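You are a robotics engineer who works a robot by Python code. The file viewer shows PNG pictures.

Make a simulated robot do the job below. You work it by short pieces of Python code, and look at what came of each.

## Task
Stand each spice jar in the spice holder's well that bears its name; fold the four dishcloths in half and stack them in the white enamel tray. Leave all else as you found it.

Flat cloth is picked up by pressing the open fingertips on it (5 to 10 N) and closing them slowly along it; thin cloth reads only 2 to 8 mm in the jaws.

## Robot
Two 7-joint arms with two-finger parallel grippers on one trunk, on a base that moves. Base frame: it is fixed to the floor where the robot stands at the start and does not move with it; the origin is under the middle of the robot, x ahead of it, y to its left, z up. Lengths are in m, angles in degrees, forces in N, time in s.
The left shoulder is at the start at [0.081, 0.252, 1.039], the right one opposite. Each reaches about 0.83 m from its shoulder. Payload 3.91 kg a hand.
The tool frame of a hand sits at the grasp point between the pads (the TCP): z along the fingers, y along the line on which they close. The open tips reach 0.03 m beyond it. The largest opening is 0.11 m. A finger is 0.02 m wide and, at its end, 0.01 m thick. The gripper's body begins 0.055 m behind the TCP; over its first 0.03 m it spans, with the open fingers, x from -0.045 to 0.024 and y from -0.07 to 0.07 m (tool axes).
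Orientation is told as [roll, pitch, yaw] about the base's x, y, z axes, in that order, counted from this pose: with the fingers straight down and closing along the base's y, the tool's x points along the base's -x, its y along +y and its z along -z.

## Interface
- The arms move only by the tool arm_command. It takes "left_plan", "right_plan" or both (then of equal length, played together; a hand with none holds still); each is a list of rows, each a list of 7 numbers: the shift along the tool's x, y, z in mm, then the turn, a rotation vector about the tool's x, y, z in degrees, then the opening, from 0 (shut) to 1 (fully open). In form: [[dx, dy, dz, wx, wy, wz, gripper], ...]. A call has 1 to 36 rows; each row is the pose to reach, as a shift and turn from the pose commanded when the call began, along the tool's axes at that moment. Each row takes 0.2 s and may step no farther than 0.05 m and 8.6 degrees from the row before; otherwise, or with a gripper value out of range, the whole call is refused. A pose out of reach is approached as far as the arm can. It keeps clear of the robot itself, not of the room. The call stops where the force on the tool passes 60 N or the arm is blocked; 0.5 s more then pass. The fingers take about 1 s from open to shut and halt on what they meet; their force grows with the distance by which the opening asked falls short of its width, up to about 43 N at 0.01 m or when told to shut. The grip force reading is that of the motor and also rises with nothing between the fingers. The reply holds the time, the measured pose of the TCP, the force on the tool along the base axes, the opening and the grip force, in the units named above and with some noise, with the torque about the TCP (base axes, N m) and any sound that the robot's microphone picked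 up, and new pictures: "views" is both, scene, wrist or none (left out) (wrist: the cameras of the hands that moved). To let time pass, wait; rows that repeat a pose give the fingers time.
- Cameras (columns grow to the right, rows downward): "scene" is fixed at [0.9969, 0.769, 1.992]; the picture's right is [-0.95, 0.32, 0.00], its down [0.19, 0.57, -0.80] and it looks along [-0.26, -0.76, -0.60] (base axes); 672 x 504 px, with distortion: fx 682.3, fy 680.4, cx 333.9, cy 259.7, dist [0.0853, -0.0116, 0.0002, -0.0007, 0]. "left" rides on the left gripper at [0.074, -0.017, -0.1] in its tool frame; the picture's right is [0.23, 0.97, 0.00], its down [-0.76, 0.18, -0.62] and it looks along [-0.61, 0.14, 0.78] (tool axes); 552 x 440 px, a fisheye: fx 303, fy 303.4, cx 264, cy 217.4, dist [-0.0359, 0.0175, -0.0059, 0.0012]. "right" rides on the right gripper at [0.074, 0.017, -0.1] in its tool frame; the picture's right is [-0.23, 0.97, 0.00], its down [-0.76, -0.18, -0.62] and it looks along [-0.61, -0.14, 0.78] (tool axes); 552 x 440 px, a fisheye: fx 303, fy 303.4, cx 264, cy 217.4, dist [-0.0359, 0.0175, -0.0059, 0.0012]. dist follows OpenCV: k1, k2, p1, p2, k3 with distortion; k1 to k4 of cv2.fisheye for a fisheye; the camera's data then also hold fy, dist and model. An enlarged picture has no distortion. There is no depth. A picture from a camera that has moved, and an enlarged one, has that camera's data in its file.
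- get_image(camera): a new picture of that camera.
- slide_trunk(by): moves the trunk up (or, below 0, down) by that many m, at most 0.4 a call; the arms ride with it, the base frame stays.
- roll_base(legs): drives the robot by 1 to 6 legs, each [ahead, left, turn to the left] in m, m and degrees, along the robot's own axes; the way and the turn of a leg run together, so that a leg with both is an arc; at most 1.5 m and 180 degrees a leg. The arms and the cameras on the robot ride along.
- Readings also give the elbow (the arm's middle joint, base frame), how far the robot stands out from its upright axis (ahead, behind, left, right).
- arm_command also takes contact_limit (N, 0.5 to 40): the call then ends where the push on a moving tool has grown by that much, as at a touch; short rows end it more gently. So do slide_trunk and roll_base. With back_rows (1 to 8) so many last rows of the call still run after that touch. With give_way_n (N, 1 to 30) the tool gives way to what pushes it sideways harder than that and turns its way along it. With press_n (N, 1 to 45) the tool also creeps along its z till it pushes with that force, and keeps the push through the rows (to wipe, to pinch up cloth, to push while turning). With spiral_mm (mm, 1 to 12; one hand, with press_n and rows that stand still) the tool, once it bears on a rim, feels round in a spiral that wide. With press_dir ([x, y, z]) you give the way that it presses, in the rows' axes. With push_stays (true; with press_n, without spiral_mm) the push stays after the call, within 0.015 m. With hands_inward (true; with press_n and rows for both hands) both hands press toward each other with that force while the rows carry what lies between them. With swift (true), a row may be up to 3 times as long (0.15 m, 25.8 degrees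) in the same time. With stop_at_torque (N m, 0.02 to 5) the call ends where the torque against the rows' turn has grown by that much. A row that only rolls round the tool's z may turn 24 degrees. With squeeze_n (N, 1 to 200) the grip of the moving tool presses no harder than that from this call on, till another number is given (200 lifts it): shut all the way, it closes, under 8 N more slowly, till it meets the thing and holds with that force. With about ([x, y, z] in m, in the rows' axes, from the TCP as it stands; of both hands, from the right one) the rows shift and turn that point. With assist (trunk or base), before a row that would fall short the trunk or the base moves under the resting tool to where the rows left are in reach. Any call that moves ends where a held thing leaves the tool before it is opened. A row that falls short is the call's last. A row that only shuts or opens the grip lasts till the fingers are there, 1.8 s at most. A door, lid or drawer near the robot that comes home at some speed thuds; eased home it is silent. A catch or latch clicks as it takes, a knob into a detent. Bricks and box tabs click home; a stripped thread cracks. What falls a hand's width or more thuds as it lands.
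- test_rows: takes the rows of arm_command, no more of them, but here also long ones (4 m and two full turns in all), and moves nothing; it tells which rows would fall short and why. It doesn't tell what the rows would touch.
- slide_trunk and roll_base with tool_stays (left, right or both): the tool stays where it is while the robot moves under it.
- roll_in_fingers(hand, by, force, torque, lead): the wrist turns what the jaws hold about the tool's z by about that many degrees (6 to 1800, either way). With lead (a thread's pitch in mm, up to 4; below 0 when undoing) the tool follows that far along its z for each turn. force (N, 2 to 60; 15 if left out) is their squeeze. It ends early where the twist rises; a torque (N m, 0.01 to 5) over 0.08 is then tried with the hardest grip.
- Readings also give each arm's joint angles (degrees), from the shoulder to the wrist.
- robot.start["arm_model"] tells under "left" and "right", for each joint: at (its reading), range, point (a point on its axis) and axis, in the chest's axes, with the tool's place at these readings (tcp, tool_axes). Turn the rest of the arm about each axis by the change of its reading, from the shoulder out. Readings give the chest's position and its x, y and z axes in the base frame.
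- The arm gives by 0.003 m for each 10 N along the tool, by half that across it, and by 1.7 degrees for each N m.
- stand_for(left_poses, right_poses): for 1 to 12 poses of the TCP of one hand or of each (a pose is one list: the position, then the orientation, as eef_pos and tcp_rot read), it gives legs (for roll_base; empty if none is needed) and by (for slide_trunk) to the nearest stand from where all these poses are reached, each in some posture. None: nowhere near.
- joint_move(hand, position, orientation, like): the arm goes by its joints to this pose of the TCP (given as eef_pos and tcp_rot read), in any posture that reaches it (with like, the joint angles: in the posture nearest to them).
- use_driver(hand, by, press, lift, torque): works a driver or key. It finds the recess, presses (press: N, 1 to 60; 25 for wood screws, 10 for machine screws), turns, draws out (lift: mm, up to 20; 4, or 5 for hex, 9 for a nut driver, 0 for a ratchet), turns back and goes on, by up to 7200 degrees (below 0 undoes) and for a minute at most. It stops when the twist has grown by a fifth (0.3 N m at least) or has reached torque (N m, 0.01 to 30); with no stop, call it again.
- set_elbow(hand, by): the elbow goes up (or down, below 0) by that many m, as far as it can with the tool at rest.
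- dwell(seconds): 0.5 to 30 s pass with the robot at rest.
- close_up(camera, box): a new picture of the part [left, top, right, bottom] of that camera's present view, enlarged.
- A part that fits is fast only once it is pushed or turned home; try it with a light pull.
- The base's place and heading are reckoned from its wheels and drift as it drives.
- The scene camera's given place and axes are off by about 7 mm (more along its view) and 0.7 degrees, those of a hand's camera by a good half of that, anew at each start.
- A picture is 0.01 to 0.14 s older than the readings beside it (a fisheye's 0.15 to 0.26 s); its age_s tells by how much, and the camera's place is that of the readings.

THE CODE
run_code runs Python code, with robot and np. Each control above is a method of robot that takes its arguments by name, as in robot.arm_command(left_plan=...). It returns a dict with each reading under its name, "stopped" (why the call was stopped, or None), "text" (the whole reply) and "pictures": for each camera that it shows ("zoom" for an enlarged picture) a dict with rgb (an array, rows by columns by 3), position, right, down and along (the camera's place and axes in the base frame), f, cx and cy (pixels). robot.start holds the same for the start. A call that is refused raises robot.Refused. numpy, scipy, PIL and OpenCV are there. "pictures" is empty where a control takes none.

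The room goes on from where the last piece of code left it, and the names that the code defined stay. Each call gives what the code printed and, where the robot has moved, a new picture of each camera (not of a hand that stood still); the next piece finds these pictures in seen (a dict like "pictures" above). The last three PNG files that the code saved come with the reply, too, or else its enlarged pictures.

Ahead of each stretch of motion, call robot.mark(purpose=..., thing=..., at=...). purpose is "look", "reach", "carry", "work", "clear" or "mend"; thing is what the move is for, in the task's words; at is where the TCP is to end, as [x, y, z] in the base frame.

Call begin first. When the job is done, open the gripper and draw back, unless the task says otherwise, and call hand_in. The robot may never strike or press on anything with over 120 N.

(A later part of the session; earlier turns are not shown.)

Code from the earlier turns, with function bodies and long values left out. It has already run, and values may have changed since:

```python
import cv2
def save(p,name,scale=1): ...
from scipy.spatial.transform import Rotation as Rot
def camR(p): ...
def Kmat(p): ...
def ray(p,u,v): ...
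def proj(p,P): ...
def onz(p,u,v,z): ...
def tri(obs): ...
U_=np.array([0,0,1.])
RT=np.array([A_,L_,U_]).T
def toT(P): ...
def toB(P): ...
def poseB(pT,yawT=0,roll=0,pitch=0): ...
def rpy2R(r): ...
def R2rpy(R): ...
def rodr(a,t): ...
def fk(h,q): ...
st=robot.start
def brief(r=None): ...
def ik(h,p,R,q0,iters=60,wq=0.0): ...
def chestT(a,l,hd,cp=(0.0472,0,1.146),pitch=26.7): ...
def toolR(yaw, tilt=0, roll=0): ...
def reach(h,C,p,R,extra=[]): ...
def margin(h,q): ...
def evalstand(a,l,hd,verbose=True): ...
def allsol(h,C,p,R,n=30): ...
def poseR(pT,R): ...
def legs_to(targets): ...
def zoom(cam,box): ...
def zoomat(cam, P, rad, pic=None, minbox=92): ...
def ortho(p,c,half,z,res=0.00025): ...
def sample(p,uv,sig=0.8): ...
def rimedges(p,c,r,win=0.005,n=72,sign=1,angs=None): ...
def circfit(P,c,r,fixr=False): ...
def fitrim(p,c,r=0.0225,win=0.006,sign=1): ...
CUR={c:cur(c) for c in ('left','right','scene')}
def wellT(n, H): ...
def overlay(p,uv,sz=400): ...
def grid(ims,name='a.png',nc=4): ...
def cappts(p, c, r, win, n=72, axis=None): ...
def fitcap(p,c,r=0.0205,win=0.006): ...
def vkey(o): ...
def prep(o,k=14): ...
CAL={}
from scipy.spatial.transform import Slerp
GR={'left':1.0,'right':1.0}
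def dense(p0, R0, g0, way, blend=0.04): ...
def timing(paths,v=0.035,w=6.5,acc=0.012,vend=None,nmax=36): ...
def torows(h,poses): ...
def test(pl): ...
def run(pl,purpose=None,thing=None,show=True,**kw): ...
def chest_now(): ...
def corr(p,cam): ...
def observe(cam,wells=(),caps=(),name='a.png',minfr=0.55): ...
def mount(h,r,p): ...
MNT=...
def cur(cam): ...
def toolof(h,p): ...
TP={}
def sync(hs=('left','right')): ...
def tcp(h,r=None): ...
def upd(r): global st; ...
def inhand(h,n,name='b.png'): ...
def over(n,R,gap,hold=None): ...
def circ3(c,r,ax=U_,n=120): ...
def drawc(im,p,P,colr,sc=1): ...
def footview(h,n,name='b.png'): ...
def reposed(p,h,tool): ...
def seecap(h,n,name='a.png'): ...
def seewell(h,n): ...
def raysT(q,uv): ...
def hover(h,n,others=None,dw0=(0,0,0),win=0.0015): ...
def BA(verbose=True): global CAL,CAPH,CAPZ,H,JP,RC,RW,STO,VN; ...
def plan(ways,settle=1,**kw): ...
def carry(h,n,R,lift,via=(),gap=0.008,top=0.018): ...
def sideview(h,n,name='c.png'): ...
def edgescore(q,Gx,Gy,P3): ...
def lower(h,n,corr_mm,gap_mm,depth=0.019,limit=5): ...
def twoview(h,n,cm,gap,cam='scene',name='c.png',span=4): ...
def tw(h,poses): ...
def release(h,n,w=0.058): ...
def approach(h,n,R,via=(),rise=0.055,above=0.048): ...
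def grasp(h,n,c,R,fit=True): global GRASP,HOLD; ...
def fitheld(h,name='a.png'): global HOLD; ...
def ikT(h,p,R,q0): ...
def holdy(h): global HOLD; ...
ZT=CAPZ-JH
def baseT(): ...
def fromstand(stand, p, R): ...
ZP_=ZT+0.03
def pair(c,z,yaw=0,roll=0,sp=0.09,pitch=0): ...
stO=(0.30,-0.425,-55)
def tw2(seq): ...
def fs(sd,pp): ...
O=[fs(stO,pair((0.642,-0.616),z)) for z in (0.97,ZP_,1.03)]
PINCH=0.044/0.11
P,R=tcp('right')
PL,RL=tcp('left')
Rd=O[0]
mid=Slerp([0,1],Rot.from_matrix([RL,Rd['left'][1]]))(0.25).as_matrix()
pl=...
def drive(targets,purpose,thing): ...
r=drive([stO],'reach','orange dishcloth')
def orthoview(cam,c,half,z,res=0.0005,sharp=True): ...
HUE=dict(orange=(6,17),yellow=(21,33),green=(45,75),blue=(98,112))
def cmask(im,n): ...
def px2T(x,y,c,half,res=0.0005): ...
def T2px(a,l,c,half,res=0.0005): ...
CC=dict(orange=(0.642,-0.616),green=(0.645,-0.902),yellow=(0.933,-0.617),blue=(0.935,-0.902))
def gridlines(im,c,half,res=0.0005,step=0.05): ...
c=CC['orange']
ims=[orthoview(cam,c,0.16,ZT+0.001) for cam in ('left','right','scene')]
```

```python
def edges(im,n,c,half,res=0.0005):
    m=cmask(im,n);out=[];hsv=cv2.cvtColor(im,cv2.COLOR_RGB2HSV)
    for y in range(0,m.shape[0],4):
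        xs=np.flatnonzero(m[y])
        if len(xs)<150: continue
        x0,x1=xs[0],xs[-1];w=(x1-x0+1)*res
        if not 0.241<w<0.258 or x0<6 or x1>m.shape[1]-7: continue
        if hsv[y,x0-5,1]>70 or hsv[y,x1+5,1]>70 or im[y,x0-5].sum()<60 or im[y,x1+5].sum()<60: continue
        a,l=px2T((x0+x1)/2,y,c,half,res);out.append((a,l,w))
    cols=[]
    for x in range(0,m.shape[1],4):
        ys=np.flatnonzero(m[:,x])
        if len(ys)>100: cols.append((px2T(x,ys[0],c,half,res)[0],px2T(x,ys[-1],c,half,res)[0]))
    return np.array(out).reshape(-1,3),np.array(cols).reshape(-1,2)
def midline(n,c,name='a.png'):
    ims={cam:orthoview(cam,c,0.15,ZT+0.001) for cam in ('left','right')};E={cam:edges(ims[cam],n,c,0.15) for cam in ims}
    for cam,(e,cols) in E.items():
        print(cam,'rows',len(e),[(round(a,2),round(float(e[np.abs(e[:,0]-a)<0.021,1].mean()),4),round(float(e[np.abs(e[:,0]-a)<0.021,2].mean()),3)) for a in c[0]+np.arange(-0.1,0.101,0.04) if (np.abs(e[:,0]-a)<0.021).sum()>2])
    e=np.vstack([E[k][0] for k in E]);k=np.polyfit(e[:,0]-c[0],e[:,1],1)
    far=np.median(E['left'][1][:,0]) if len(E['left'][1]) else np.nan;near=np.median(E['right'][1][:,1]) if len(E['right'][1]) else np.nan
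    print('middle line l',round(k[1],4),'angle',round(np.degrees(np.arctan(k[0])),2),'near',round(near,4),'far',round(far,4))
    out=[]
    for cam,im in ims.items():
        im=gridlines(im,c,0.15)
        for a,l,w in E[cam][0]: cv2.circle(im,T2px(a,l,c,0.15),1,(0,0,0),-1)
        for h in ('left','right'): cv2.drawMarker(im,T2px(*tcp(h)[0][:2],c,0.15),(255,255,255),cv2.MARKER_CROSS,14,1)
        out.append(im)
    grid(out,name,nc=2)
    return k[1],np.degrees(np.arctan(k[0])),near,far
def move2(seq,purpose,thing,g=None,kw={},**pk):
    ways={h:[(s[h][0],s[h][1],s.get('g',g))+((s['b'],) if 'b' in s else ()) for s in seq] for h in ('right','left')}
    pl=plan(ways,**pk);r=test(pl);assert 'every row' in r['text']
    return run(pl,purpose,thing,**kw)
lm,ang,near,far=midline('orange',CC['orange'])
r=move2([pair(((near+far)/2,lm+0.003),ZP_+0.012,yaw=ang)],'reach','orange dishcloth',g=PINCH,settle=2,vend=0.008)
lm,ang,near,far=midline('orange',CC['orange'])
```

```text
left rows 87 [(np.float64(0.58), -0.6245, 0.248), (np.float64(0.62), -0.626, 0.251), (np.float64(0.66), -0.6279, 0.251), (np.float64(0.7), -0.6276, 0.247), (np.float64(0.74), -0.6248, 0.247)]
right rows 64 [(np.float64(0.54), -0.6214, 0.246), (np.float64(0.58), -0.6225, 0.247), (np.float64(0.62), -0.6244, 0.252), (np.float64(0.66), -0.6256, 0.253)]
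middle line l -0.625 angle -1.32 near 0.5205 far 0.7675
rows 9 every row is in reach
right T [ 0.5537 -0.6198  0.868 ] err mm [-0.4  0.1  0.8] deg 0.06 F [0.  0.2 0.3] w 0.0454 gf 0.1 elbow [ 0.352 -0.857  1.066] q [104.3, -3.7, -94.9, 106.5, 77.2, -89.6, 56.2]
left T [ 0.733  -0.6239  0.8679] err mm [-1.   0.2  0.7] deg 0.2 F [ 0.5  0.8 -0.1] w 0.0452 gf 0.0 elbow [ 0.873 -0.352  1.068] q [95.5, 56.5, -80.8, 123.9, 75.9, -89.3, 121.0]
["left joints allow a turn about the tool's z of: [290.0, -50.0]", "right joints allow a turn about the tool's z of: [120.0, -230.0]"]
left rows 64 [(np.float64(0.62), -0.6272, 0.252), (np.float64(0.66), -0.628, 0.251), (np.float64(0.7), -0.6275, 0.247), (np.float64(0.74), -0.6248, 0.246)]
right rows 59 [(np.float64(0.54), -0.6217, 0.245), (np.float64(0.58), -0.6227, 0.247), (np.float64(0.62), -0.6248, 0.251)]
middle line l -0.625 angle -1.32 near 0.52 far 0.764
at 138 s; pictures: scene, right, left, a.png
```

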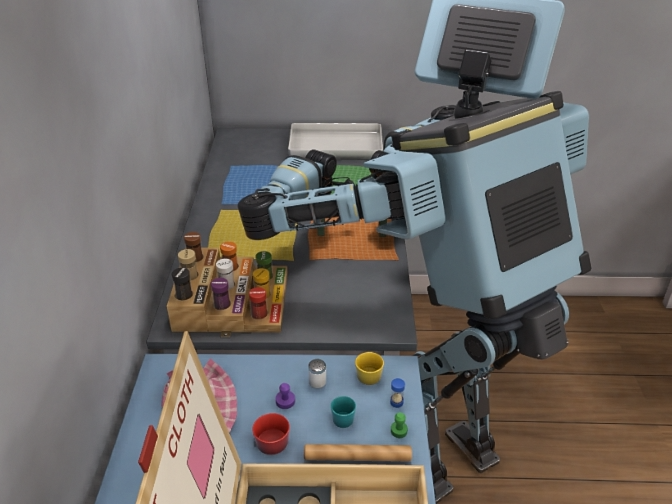

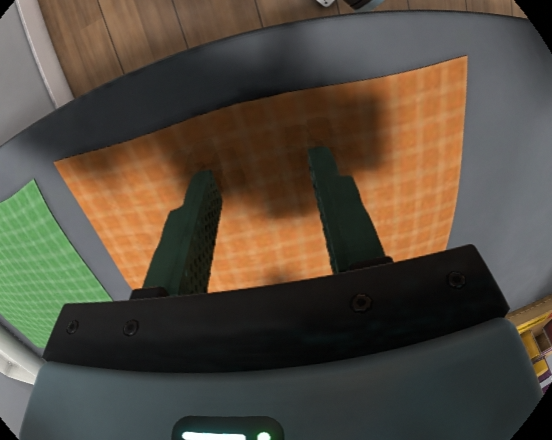

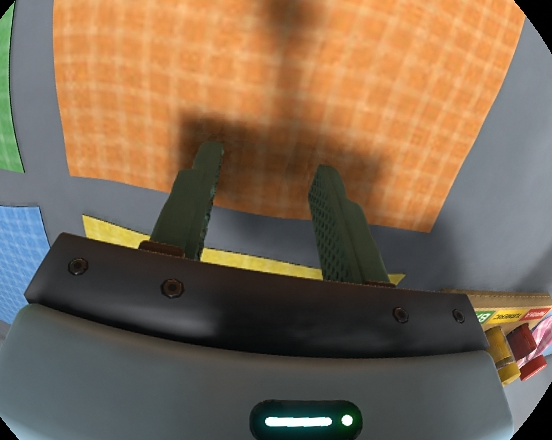

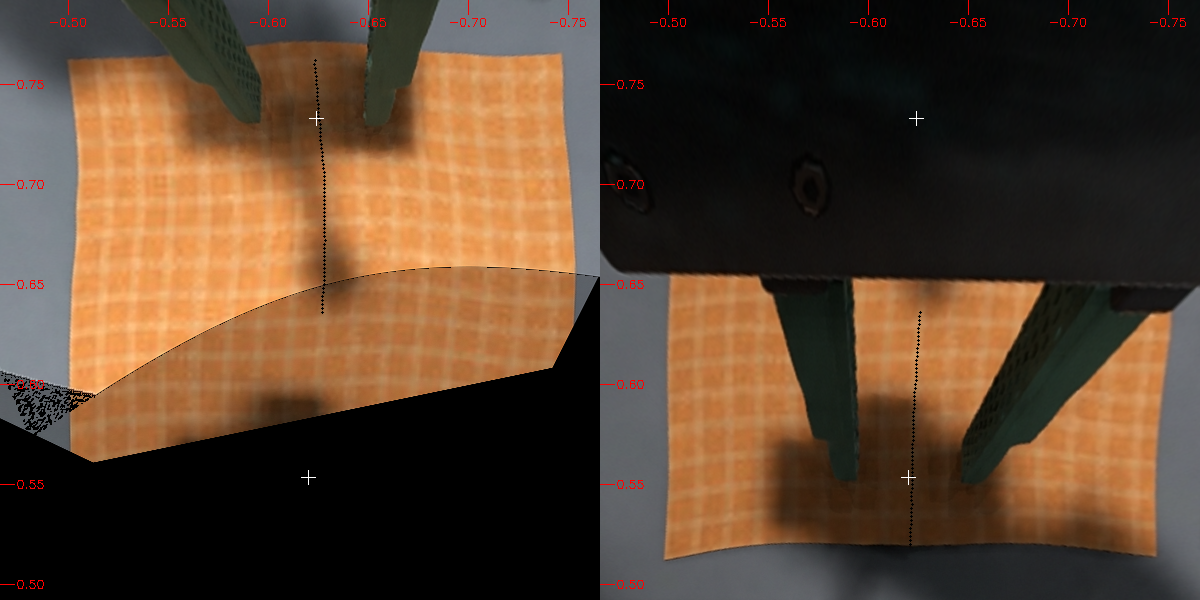

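```python
CAL['right']=CAL['right']+np.r_[MNT['right'][1].T@np.array([0,-0.0017,0]),0,0,0]
def touchdown(n,tg,zlow):
    pl={}
    for h in ('right','left'):
        P,R=tcp(h);T_=tg[h][0];zs=np.linspace(P[2],zlow,5)[1:]
        pl[h]=[(np.r_[T_[:2],z],tg[h][1],PINCH) for z in zs]
    return run(pl,'reach',n+' dishcloth',contact_limit=3)
tg=pair((0.642,-0.6255),0,yaw=-0.7)
r=touchdown('orange',tg,ZP_-0.003)
```

```text
right T [ 0.5524 -0.6234  0.8519] err mm [ 0.4  1.  -0.2] deg 0.09 F [-0.4  0.3  0.7] w 0.0411 gf 0.0 elbow [ 0.347 -0.856  1.055] q [103.0, -3.0, -96.4, 106.0, 75.5, -88.4, 54.9]
left T [ 0.7315 -0.6273  0.8513] err mm [-0.5 -0.7 -0.9] deg 0.19 F [-0.5  0.6 -0.1] w 0.0424 gf 0.6 elbow [ 0.87  -0.352  1.064] q [95.1, 55.8, -83.1, 122.7, 74.1, -87.1, 121.5]
STOPPED stopped in row 4 (left hand): the force on the tool changed by as much as was asked; the commanded pose now lies on the row's line, as far along as the tool got
["left joints allow a turn about the tool's z of: [290.0, -50.0]", "right joints allow a turn about the tool's z of: [130.0, -230.0]", "stopped in row 4 (left hand): the force on the tool changed by as much as was asked; the commanded pose now lies on the row's line, as far along as the tool got"]
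at 140 s; pictures: scene, right, left
```

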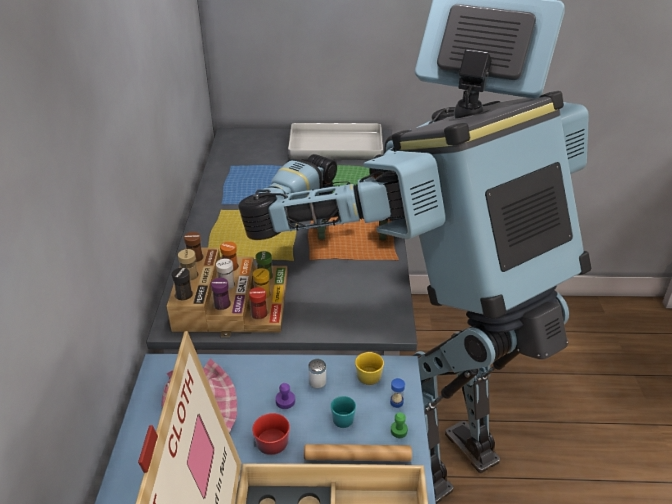

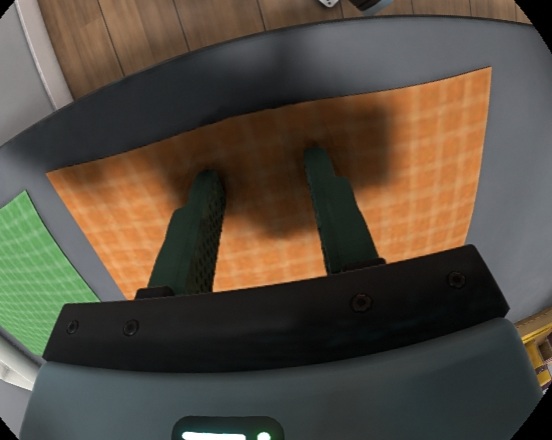

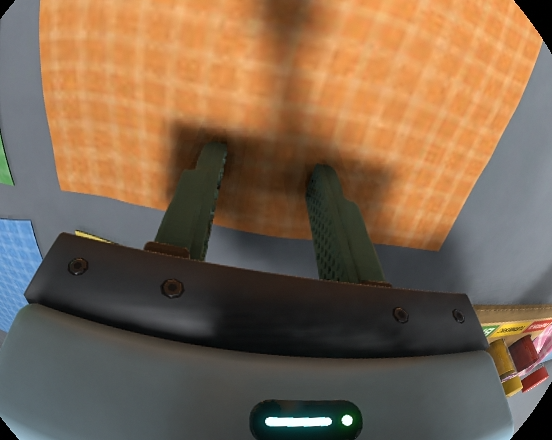

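```python
def pinch(n,w0=0.037,force=7,hold=4):
    ws=[w0]*hold+list(np.linspace(w0,0,8)[1:])
    rows=[[0,0,0,0,0,0,float(round(w/0.11,4))] for w in ws]
    robot.mark(purpose='work',thing=n+' dishcloth',at=[float(x) for x in toB(tcp('right')[0])])
    r=upd(robot.arm_command(left_plan=rows,right_plan=rows,press_n=force,squeeze_n=200));GR['left']=GR['right']=0.0
    for h in ('left','right'): print(h,tcp(h)[0],'F',toT(r[h+'_ft_force']).round(1),'w',r[h+'_gripper_width'],'gf',r[h+'_gripper_force'])
    print(r['stopped'],[l for l in r['text'].split('\n') if not l.startswith(('time','left_','right_','trunk travel','robot x','stands out','chest','stops so far','left joints','right joints'))])
    return r
r=pinch('orange')
c=CC['orange'];grid([gridlines(orthoview(cam,c,0.15,ZT+0.001),c,0.15) for cam in ('left','right','scene')],nc=3)
```

```text
left [ 0.7321 -0.6257  0.8508] F [-1.   1.8  6.5] w 0.0019 gf 22.3
right [ 0.5524 -0.6247  0.8518] F [ 0.7 -1.   6.7] w 0.0021 gf 43.0
None []
at 149 s; pictures: scene, right, left, a.png
```

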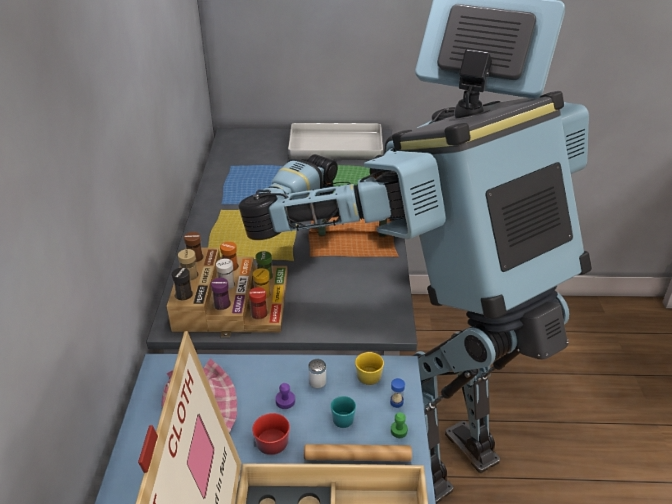

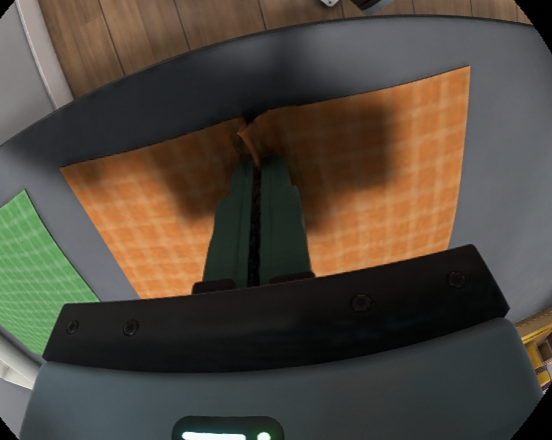

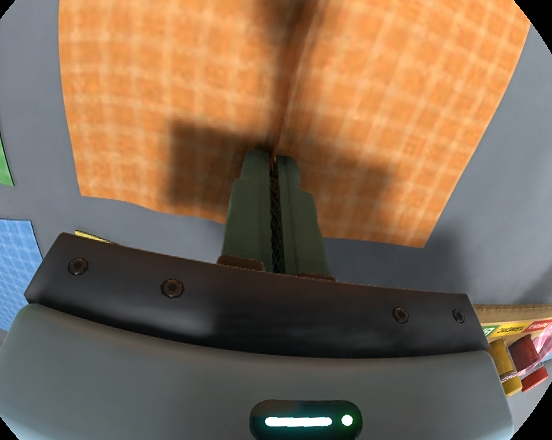

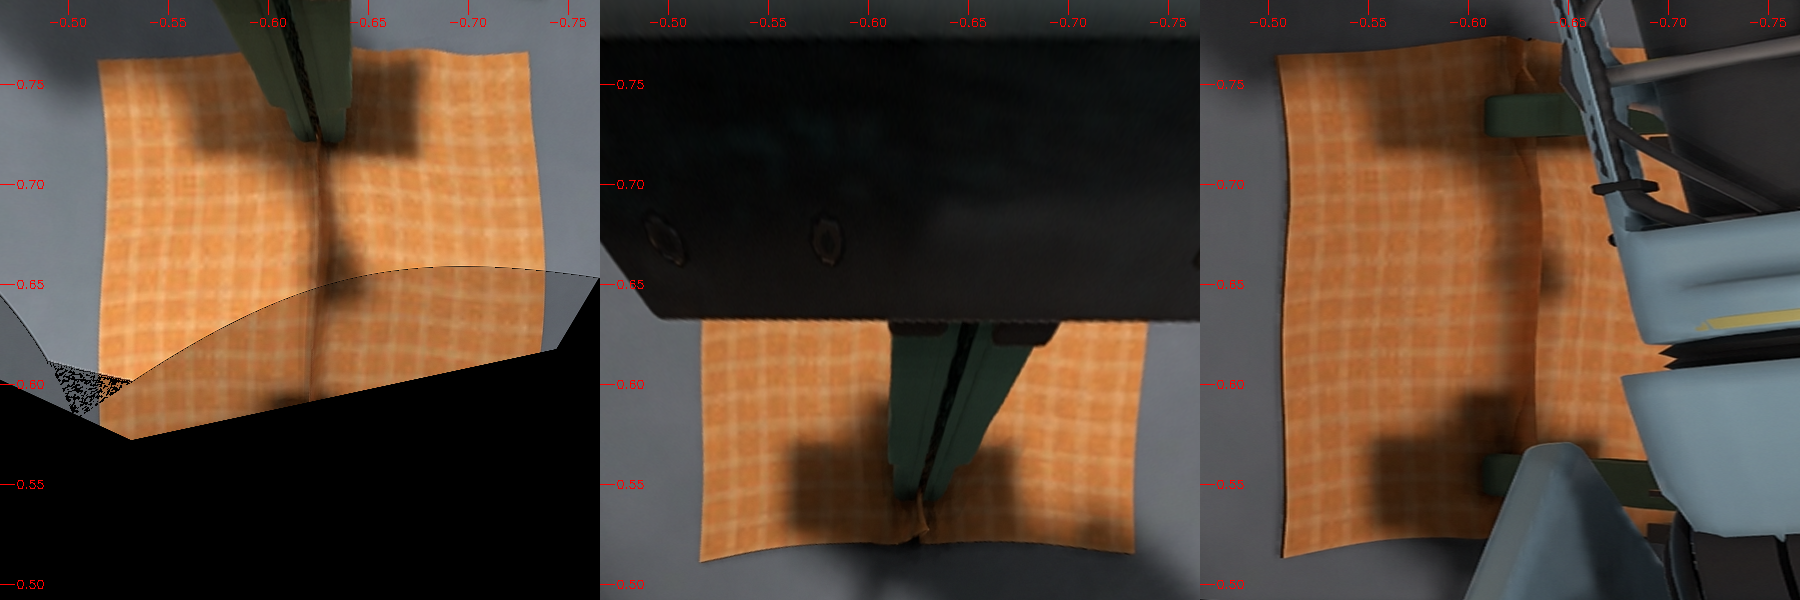

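```python
def lift(n,z=1.025):
    pl=plan({h:[(np.r_[tcp(h)[0][:2],z],tcp(h)[1],0.0)] for h in ('right','left')},v=0.022,acc=0.006,settle=1);r=test(pl);assert 'every row' in r['text']
    return run(pl,'work',n+' dishcloth')
r=lift('orange')
save(zoom('scene',[270,130,430,270]),'a.png',1.4)
```

```text
rows 12 every row is in reach
right T [ 0.5535 -0.6237  1.0218] err mm [ 1.1  1.  -3.2] deg 0.17 F [-0.1 -0.3 -0.6] w 0.0021 gf 43.1 elbow [ 0.357 -0.863  1.166] q [120.0, -4.1, -80.2, 107.1, 96.1, -98.1, 56.7]
left T [ 0.7337 -0.6279  1.0215] err mm [ 1.6 -2.2 -3.5] deg 0.18 F [-0.6 -0.6  0.5] w 0.0019 gf 21.8 elbow [ 0.879 -0.369  1.132] q [112.3, 54.8, -71.1, 124.0, 96.5, -104.3, 124.5]
["left joints allow a turn about the tool's z of: [290.0, -50.0]", "right joints allow a turn about the tool's z of: [130.0, -230.0]"]
at 152 s; pictures: scene, right, left, a.png
```

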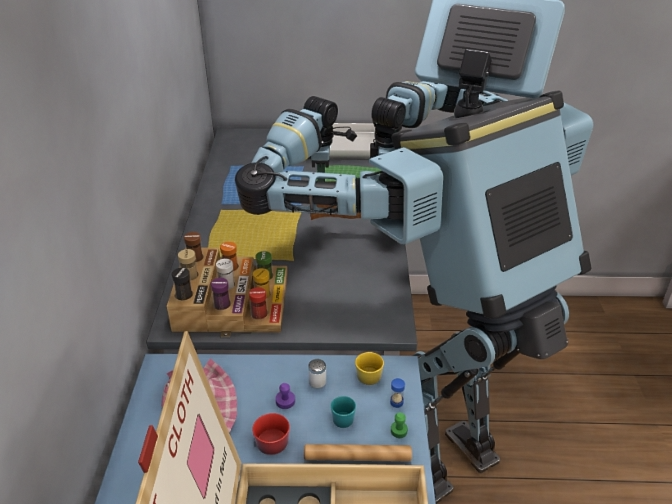

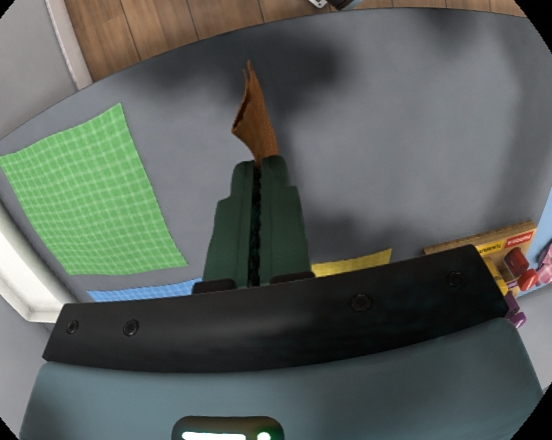

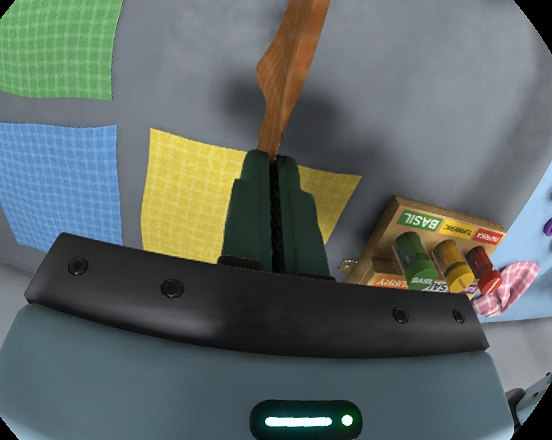

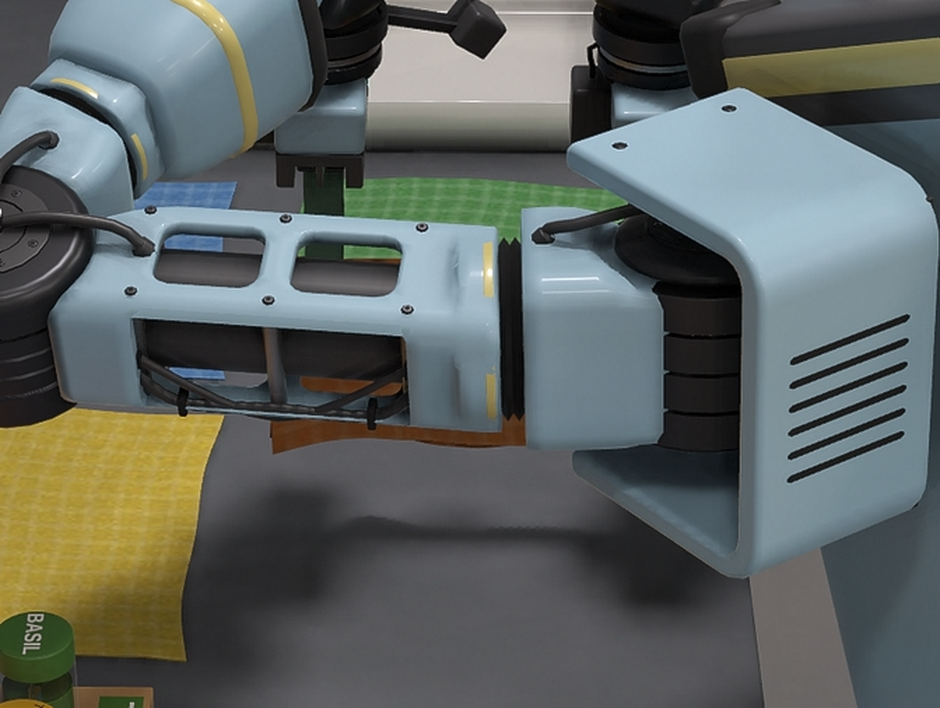

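```python
r=drive([(0.30,-0.733,-55.5)],'carry','orange dishcloth')
ct=(0.70,-1.15)
grid([gridlines(orthoview(cam,ct,(0.24,0.24),ZT+0.038,0.0007),ct,0.24,0.0007) for cam in ('left','right')],nc=2)
```

```text
legs [[0.2567, -0.1767, 0.6]] stopped None base [  0.303  -0.73  -55.2  ]
left [ 0.7351 -0.9296  1.021 ] F [-0.   0.9  0.2] w 0.0019 elbow [ 0.878 -0.668  1.132]
right [ 0.5555 -0.9291  1.0217] F [0.9 0.3 0.6] w 0.0021 elbow [ 0.366 -1.167  1.166]
at 155 s; pictures: scene, right, left, a.png
```

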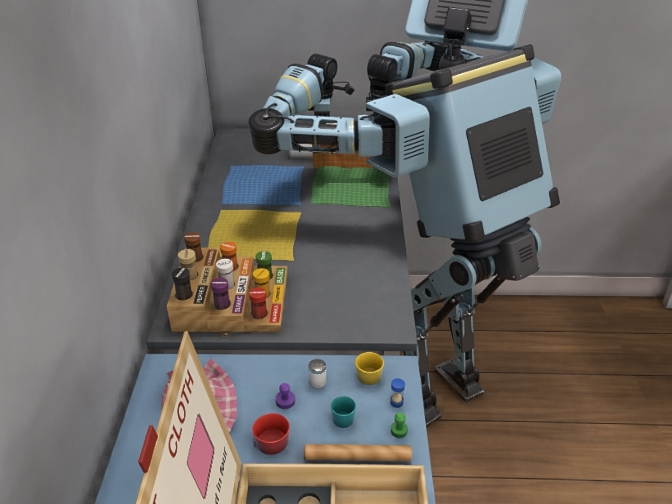

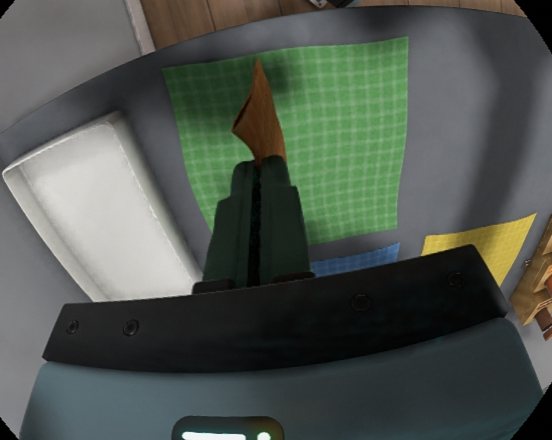

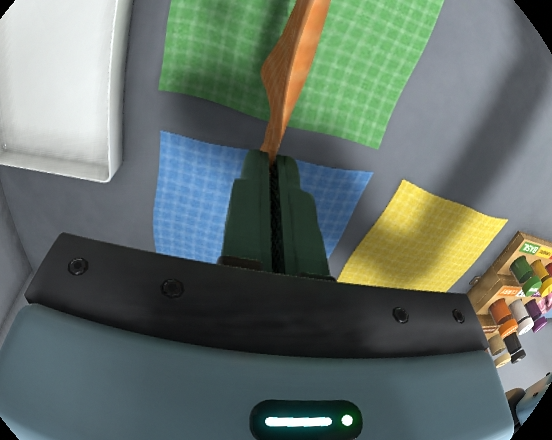

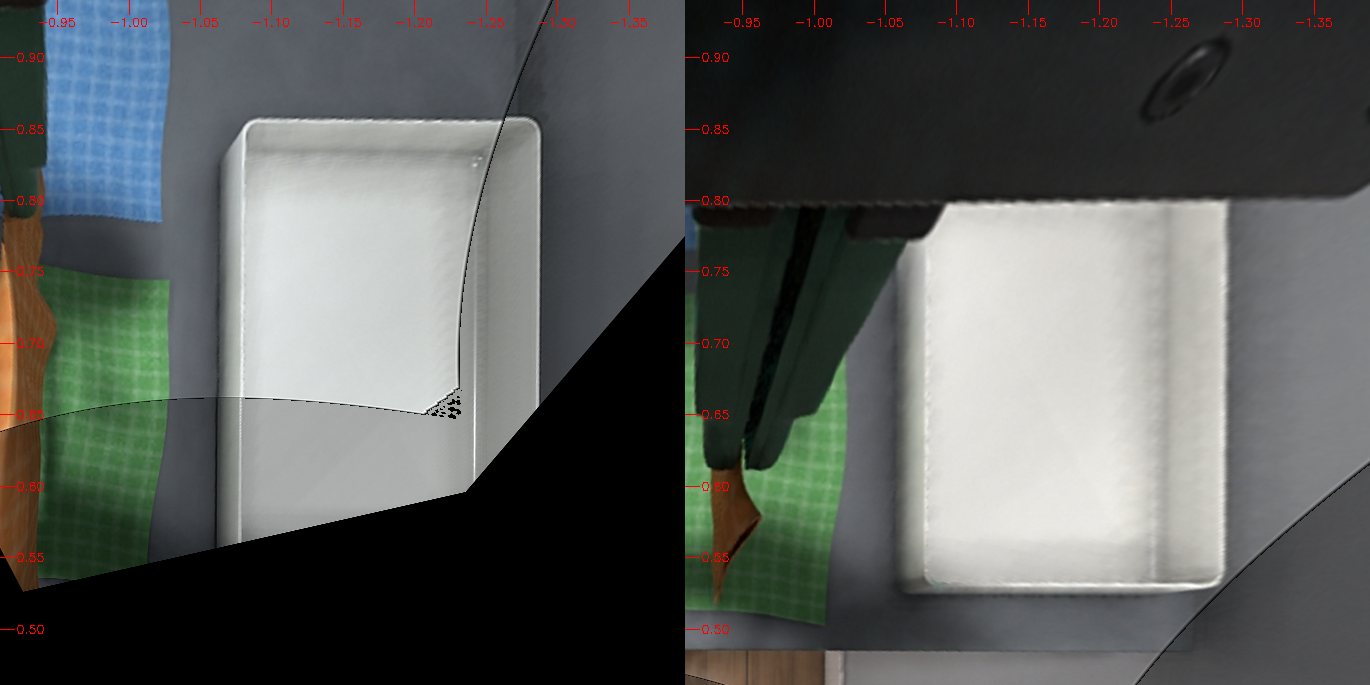

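```python
def sync(hs=('left','right')):
    for h in hs:
        CUR[h]=cur(h);P,R=toolof(h,CUR[h]);R2=RT.T@rpy2R(st[h+'_tcp_rot'])
        TP[h]=(P,Slerp([0,1],Rot.from_matrix([R,R2]))(0.5).as_matrix())
sync()
TIP=0.028;FLOOR=0.8255
def tippair(a,l,h,roll,yaw,sp):
    R=toolR(yaw,0,roll);c=np.array([a,l,FLOOR+h])-TIP*R[:,2];return pair(c[:2],c[2],yaw,roll,sp)
def spacing(): return np.linalg.norm(tcp('left')[0]-tcp('right')[0])/2
TRAY=dict(a=0.6935,l=-1.183,yaw=-0.45)
def totray(n,stack=0.0):
    sp=spacing()-0.0008;a,l,y=TRAY['a'],TRAY['l'],TRAY['yaw'];h0=tcp('left')[0][2]-TIP-FLOOR
    seq=[dict(tippair(a,l+0.035,max(h0,0.168),-15,y,sp),b=0.07),dict(tippair(a,l-0.076,0.140+stack,-25,y,sp),b=0.02),tippair(a,l-0.078,0.122+stack,-25,y,sp)]
    return move2(seq,'carry',n+' dishcloth',g=0.0,v=0.026,acc=0.005,vend=0.003,settle=1)
r=totray('orange')
save(zoom('scene',[265,60,425,200]),'a.png',1.4)
```

```text
rows 20 every row is in reach
right T [ 0.6052 -1.249   0.9729] err mm [ 0.8 -0.5 -0. ] deg 0.21 F [ 0.3 -0.2  0.2] w 0.0021 gf 42.6 elbow [ 0.3   -1.216  1.175] q [122.9, 9.5, -98.4, 79.5, 73.6, -90.6, 15.6]
left T [ 0.7824 -1.2506  0.9729] err mm [-0.3 -0.8 -0. ] deg 0.26 F [-0.7  0.2  0.4] w 0.0019 gf 21.9 elbow [ 0.789 -0.866  1.103] q [108.5, 16.9, -72.5, 60.8, 73.1, -74.6, 96.1]
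["left joints allow a turn about the tool's z of: [270.0, -80.0]", "right joints allow a turn about the tool's z of: [170.0, -190.0]"]
at 160 s; pictures: scene, right, left, a.png
```

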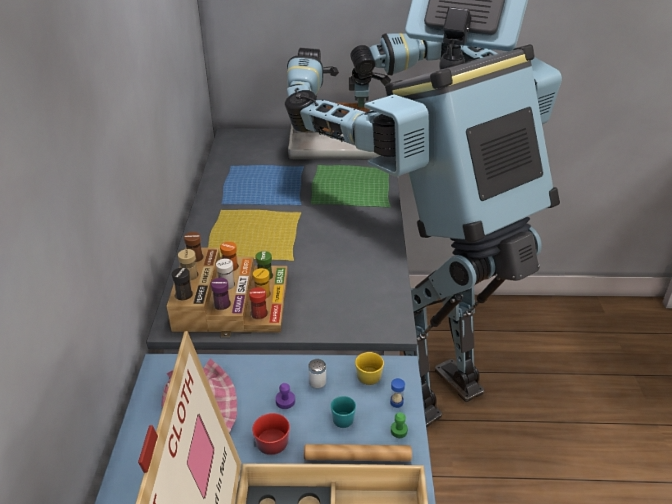

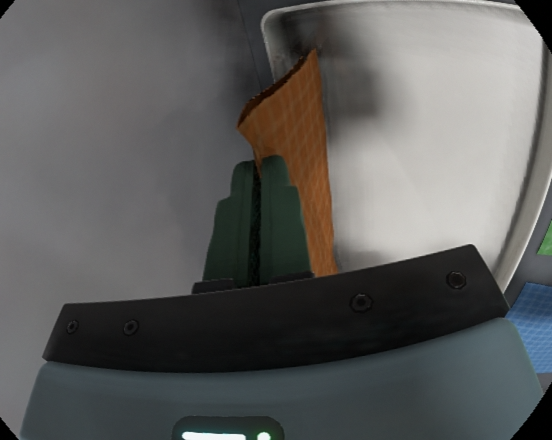

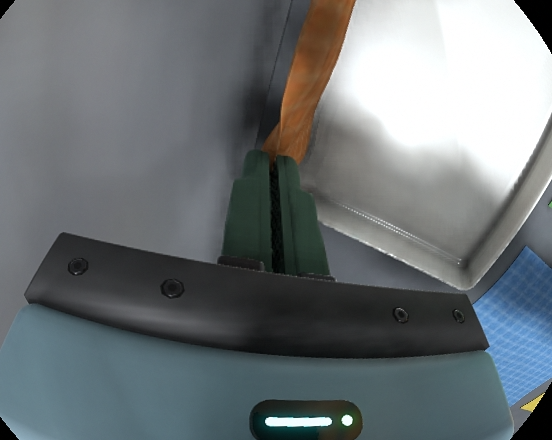

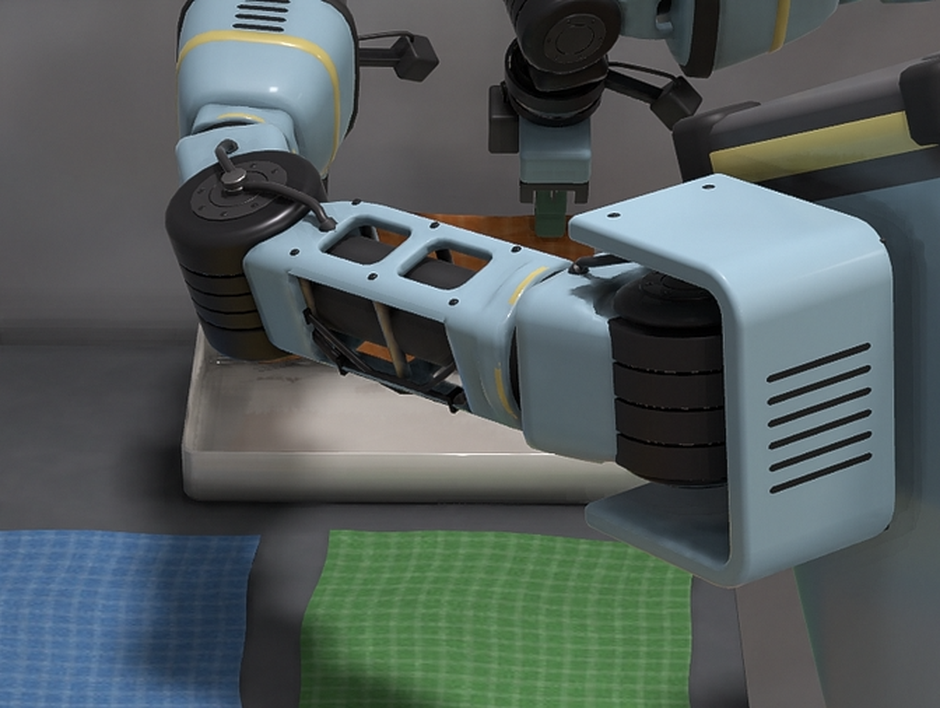

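```python
ct=(0.695,-1.20)
grid([gridlines(orthoview(cam,ct,(0.2,0.15),FLOOR+0.014,0.0005),ct,(0.2,0.15),0.0005) for cam in ('left','right')],nc=2)
save(zoom('right',[200,10,400,210]),'b.png',1.3)
```

```text
at 161 s; pictures: a.png, b.png
```

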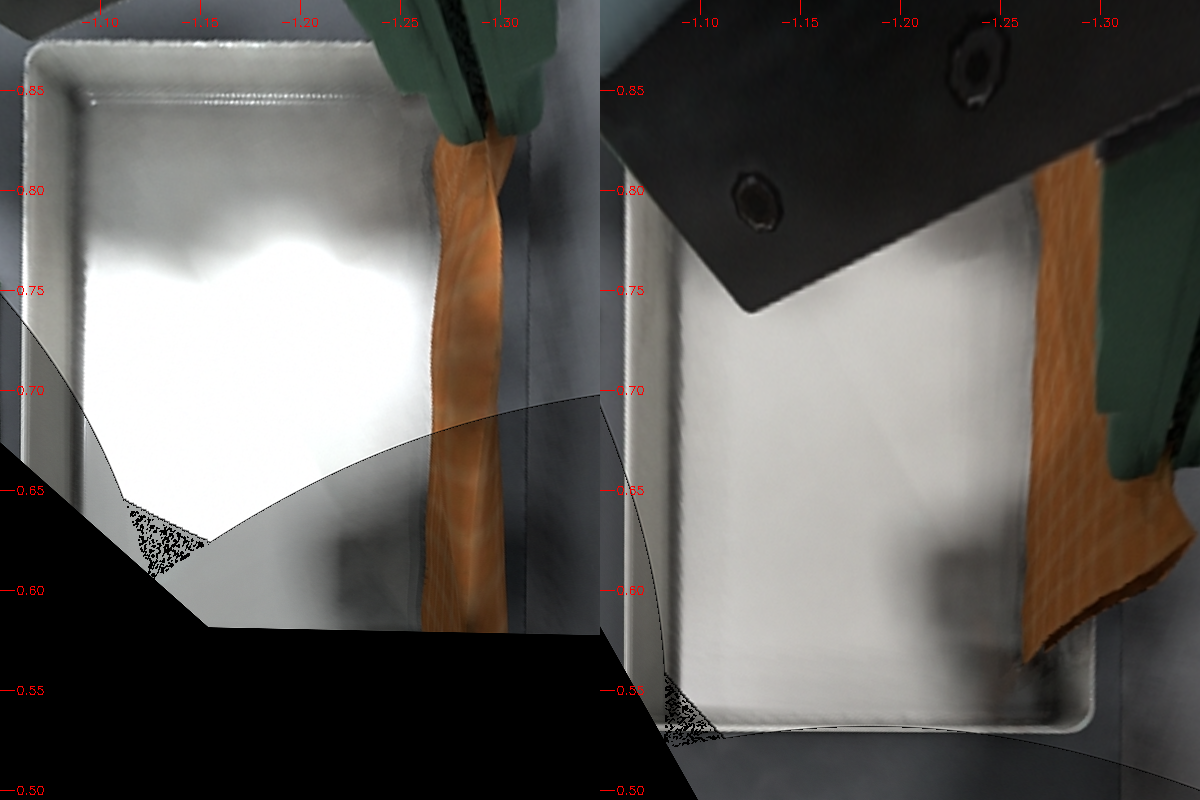

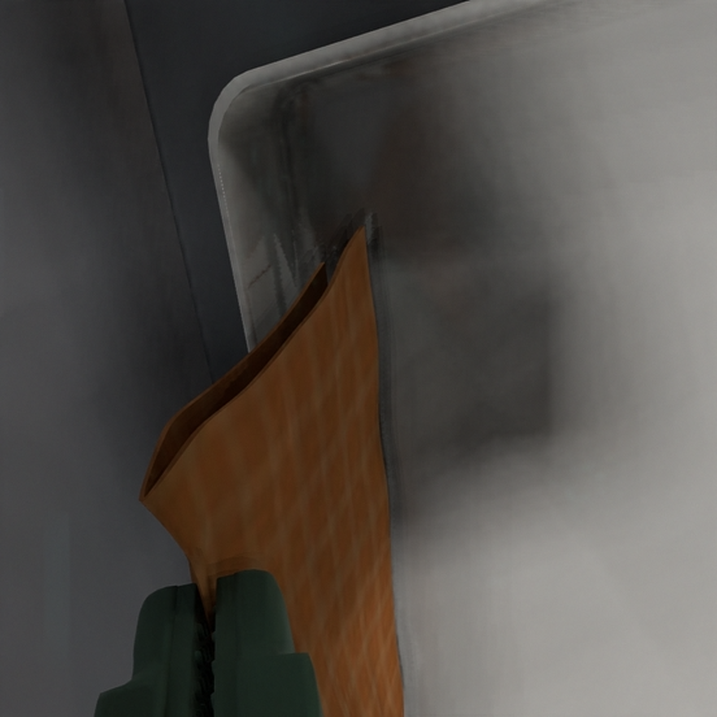

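```python
def lay(n,stack=0.0,end=0.043,hend=0.013,roll=-25):
    sp=spacing();a,l,y=TRAY['a'],TRAY['l'],TRAY['yaw']
    pts=[(-0.060,0.102),(-0.022,0.066),(0.018,0.030),(end,hend)]
    seq=[dict(tippair(a,l+dl,h+stack,roll,y,sp),b=0.02) for dl,h in pts]
    return move2(seq,'carry',n+' dishcloth',g=0.0,v=0.012,acc=0.005,vend=0.003,settle=1)
r=lay('orange')
ct=(0.695,-1.183)
def trayviews(z=None,name='a.png',cams=('left','right','scene')):
    grid([gridlines(orthoview(cam,ct,(0.19,0.13),z or FLOOR+0.004,0.00045),ct,(0.19,0.13),0.00045) for cam in cams],name,nc=len(cams))
trayviews()
```

```text
rows 17 every row is in reach
right T [ 0.6033 -1.1268  0.8634] err mm [-1.7  0.6 -0.5] deg 0.25 F [-0.4  0.1  0.4] w 0.0021 gf 43.3 elbow [ 0.34  -1.185  1.112] q [113.0, 1.2, -104.1, 89.3, 66.0, -90.6, 36.8]
left T [ 0.7825 -1.1281  0.8619] err mm [ 0.4  0.7 -1.9] deg 0.42 F [ 0.1 -0.1 -0.6] w 0.0019 gf 21.8 elbow [ 0.85  -0.744  1.045] q [94.9, 38.9, -77.2, 93.5, 65.0, -65.8, 109.4]
["left joints allow a turn about the tool's z of: [290.0, -120.0]", "right joints allow a turn about the tool's z of: [150.0, -210.0]"]
at 164 s; pictures: scene, right, left, a.png
```

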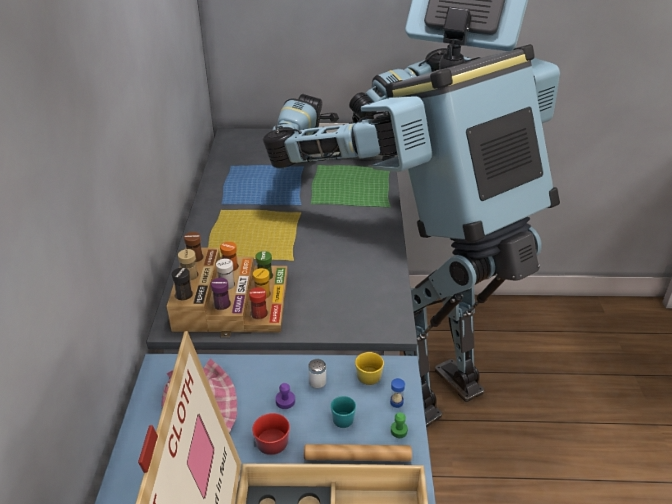

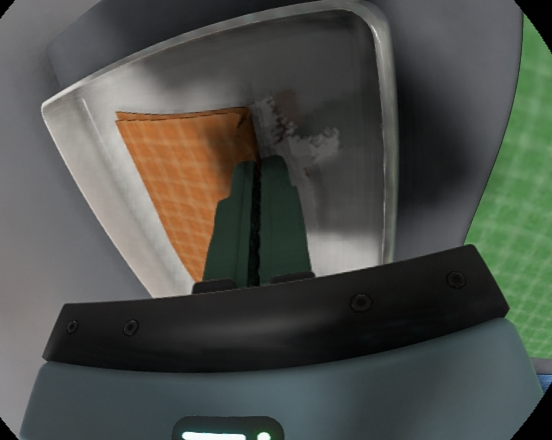

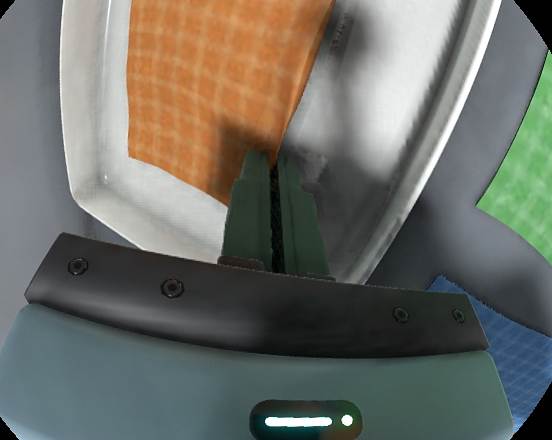

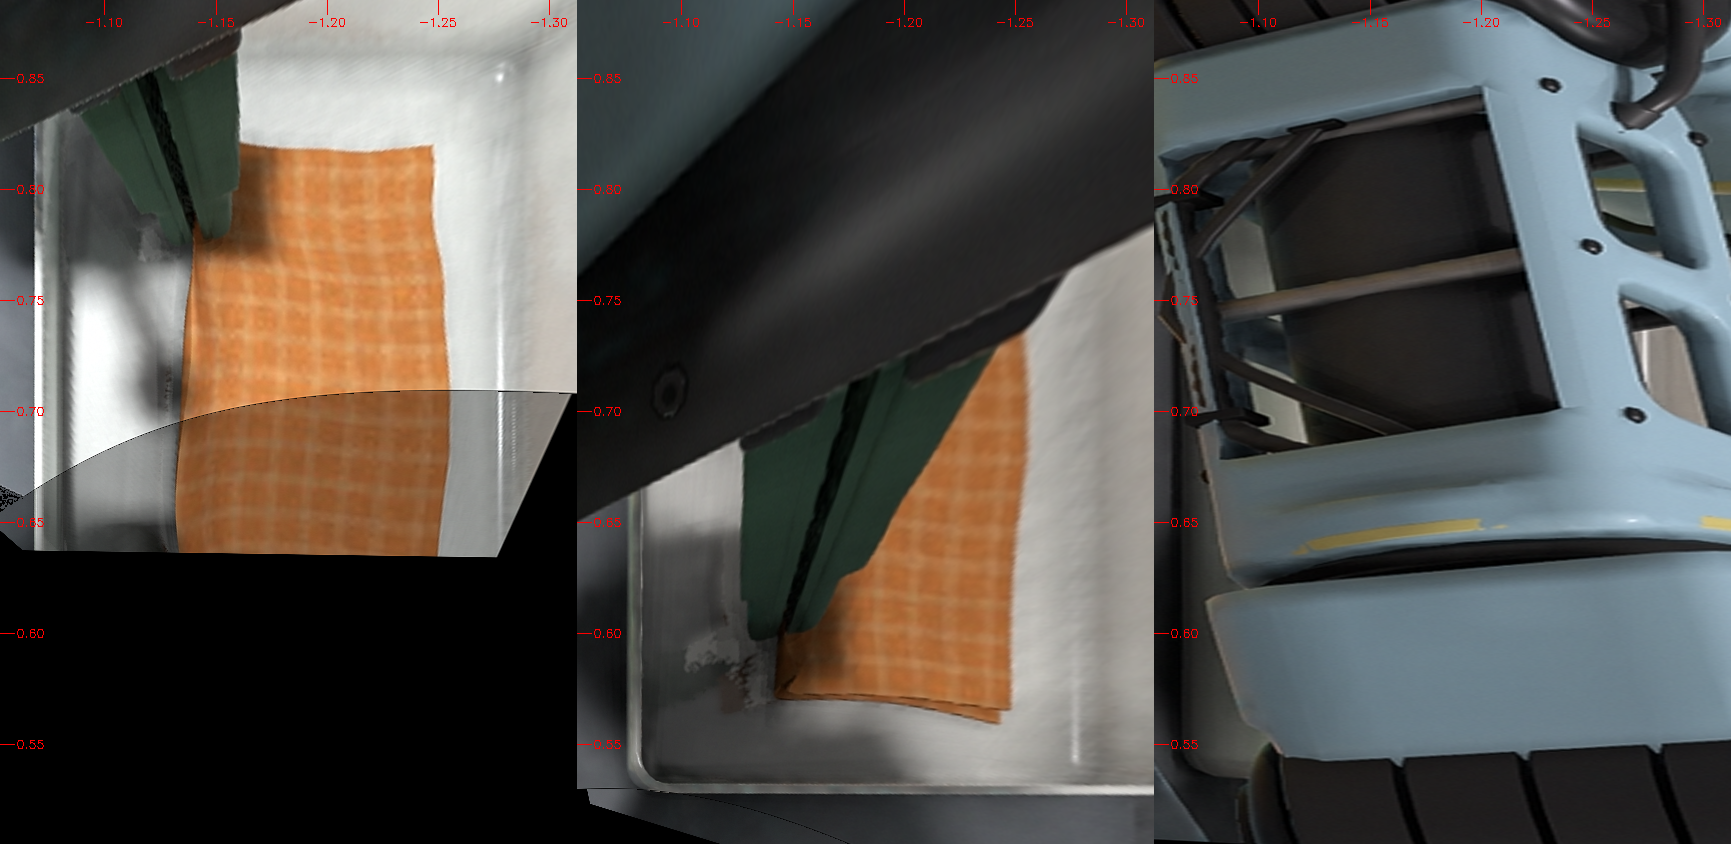

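```python
def letgo(n,w=0.02):
    pl={h:[(*tcp(h),w/0.11)] for h in ('right','left')};return run(pl,'clear',n+' dishcloth',show=False)
def exitseq(stack=0.0,end=0.043):
    sp=spacing();a,l,y=TRAY['a'],TRAY['l'],TRAY['yaw']
    return [dict(tippair(a,l+end+0.022,0.048+stack,-25,y,sp),b=0.015,g=GR['left']),dict(tippair(a,l+end+0.075,0.10+stack,-18,y,0.09),b=0.04,g=PINCH)]
letgo('orange')
trayviews(name='b.png',cams=('left','right'))
seq=exitseq()+[dict(pair((0.641,-0.905),ZP_+0.06,yaw=-3),b=0.04),pair((0.641,-0.909),0.8515+0.012,yaw=-3)]
r=move2(seq,'reach','green dishcloth',g=PINCH,settle=2,v=0.03,acc=0.005,vend=0.008)
lm,ang,near,far=midline('green',CC['green'])
```

```text
rows 17 every row is in reach
right T [ 0.5542 -0.904   0.8627] err mm [ 3.1  0.2 -0.8] deg 0.21 F [-0.2 -0.2  0.3] w 0.0438 gf 0.1 elbow [ 0.37  -1.151  1.068] q [104.9, -6.4, -96.8, 106.6, 77.4, -88.3, 62.0]
left T [ 0.7314 -0.9141  0.8645] err mm [ 0.5 -0.4  1. ] deg 0.23 F [-0.6  0.6  0.6] w 0.044 gf 0.1 elbow [ 0.873 -0.641  1.07 ] q [95.7, 58.4, -82.4, 126.5, 75.3, -88.4, 119.6]
["left joints allow a turn about the tool's z of: [290.0, -50.0]", "right joints allow a turn about the tool's z of: [120.0, -230.0]"]
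left rows 58 [(np.float64(0.62), -0.9114, 0.25), (np.float64(0.66), -0.9142, 0.248), (np.float64(0.7), -0.9162, 0.243), (np.float64(0.74), -0.9169, 0.243)]
right rows 46 [(np.float64(0.55), -0.8995, 0.242), (np.float64(0.58), -0.9034, 0.244), (np.float64(0.62), -0.907, 0.249)]
middle line l -0.9102 angle -5.67 near 0.5245 far 0.7685
at 169 s; pictures: scene, right, left, b.png, a.png
```

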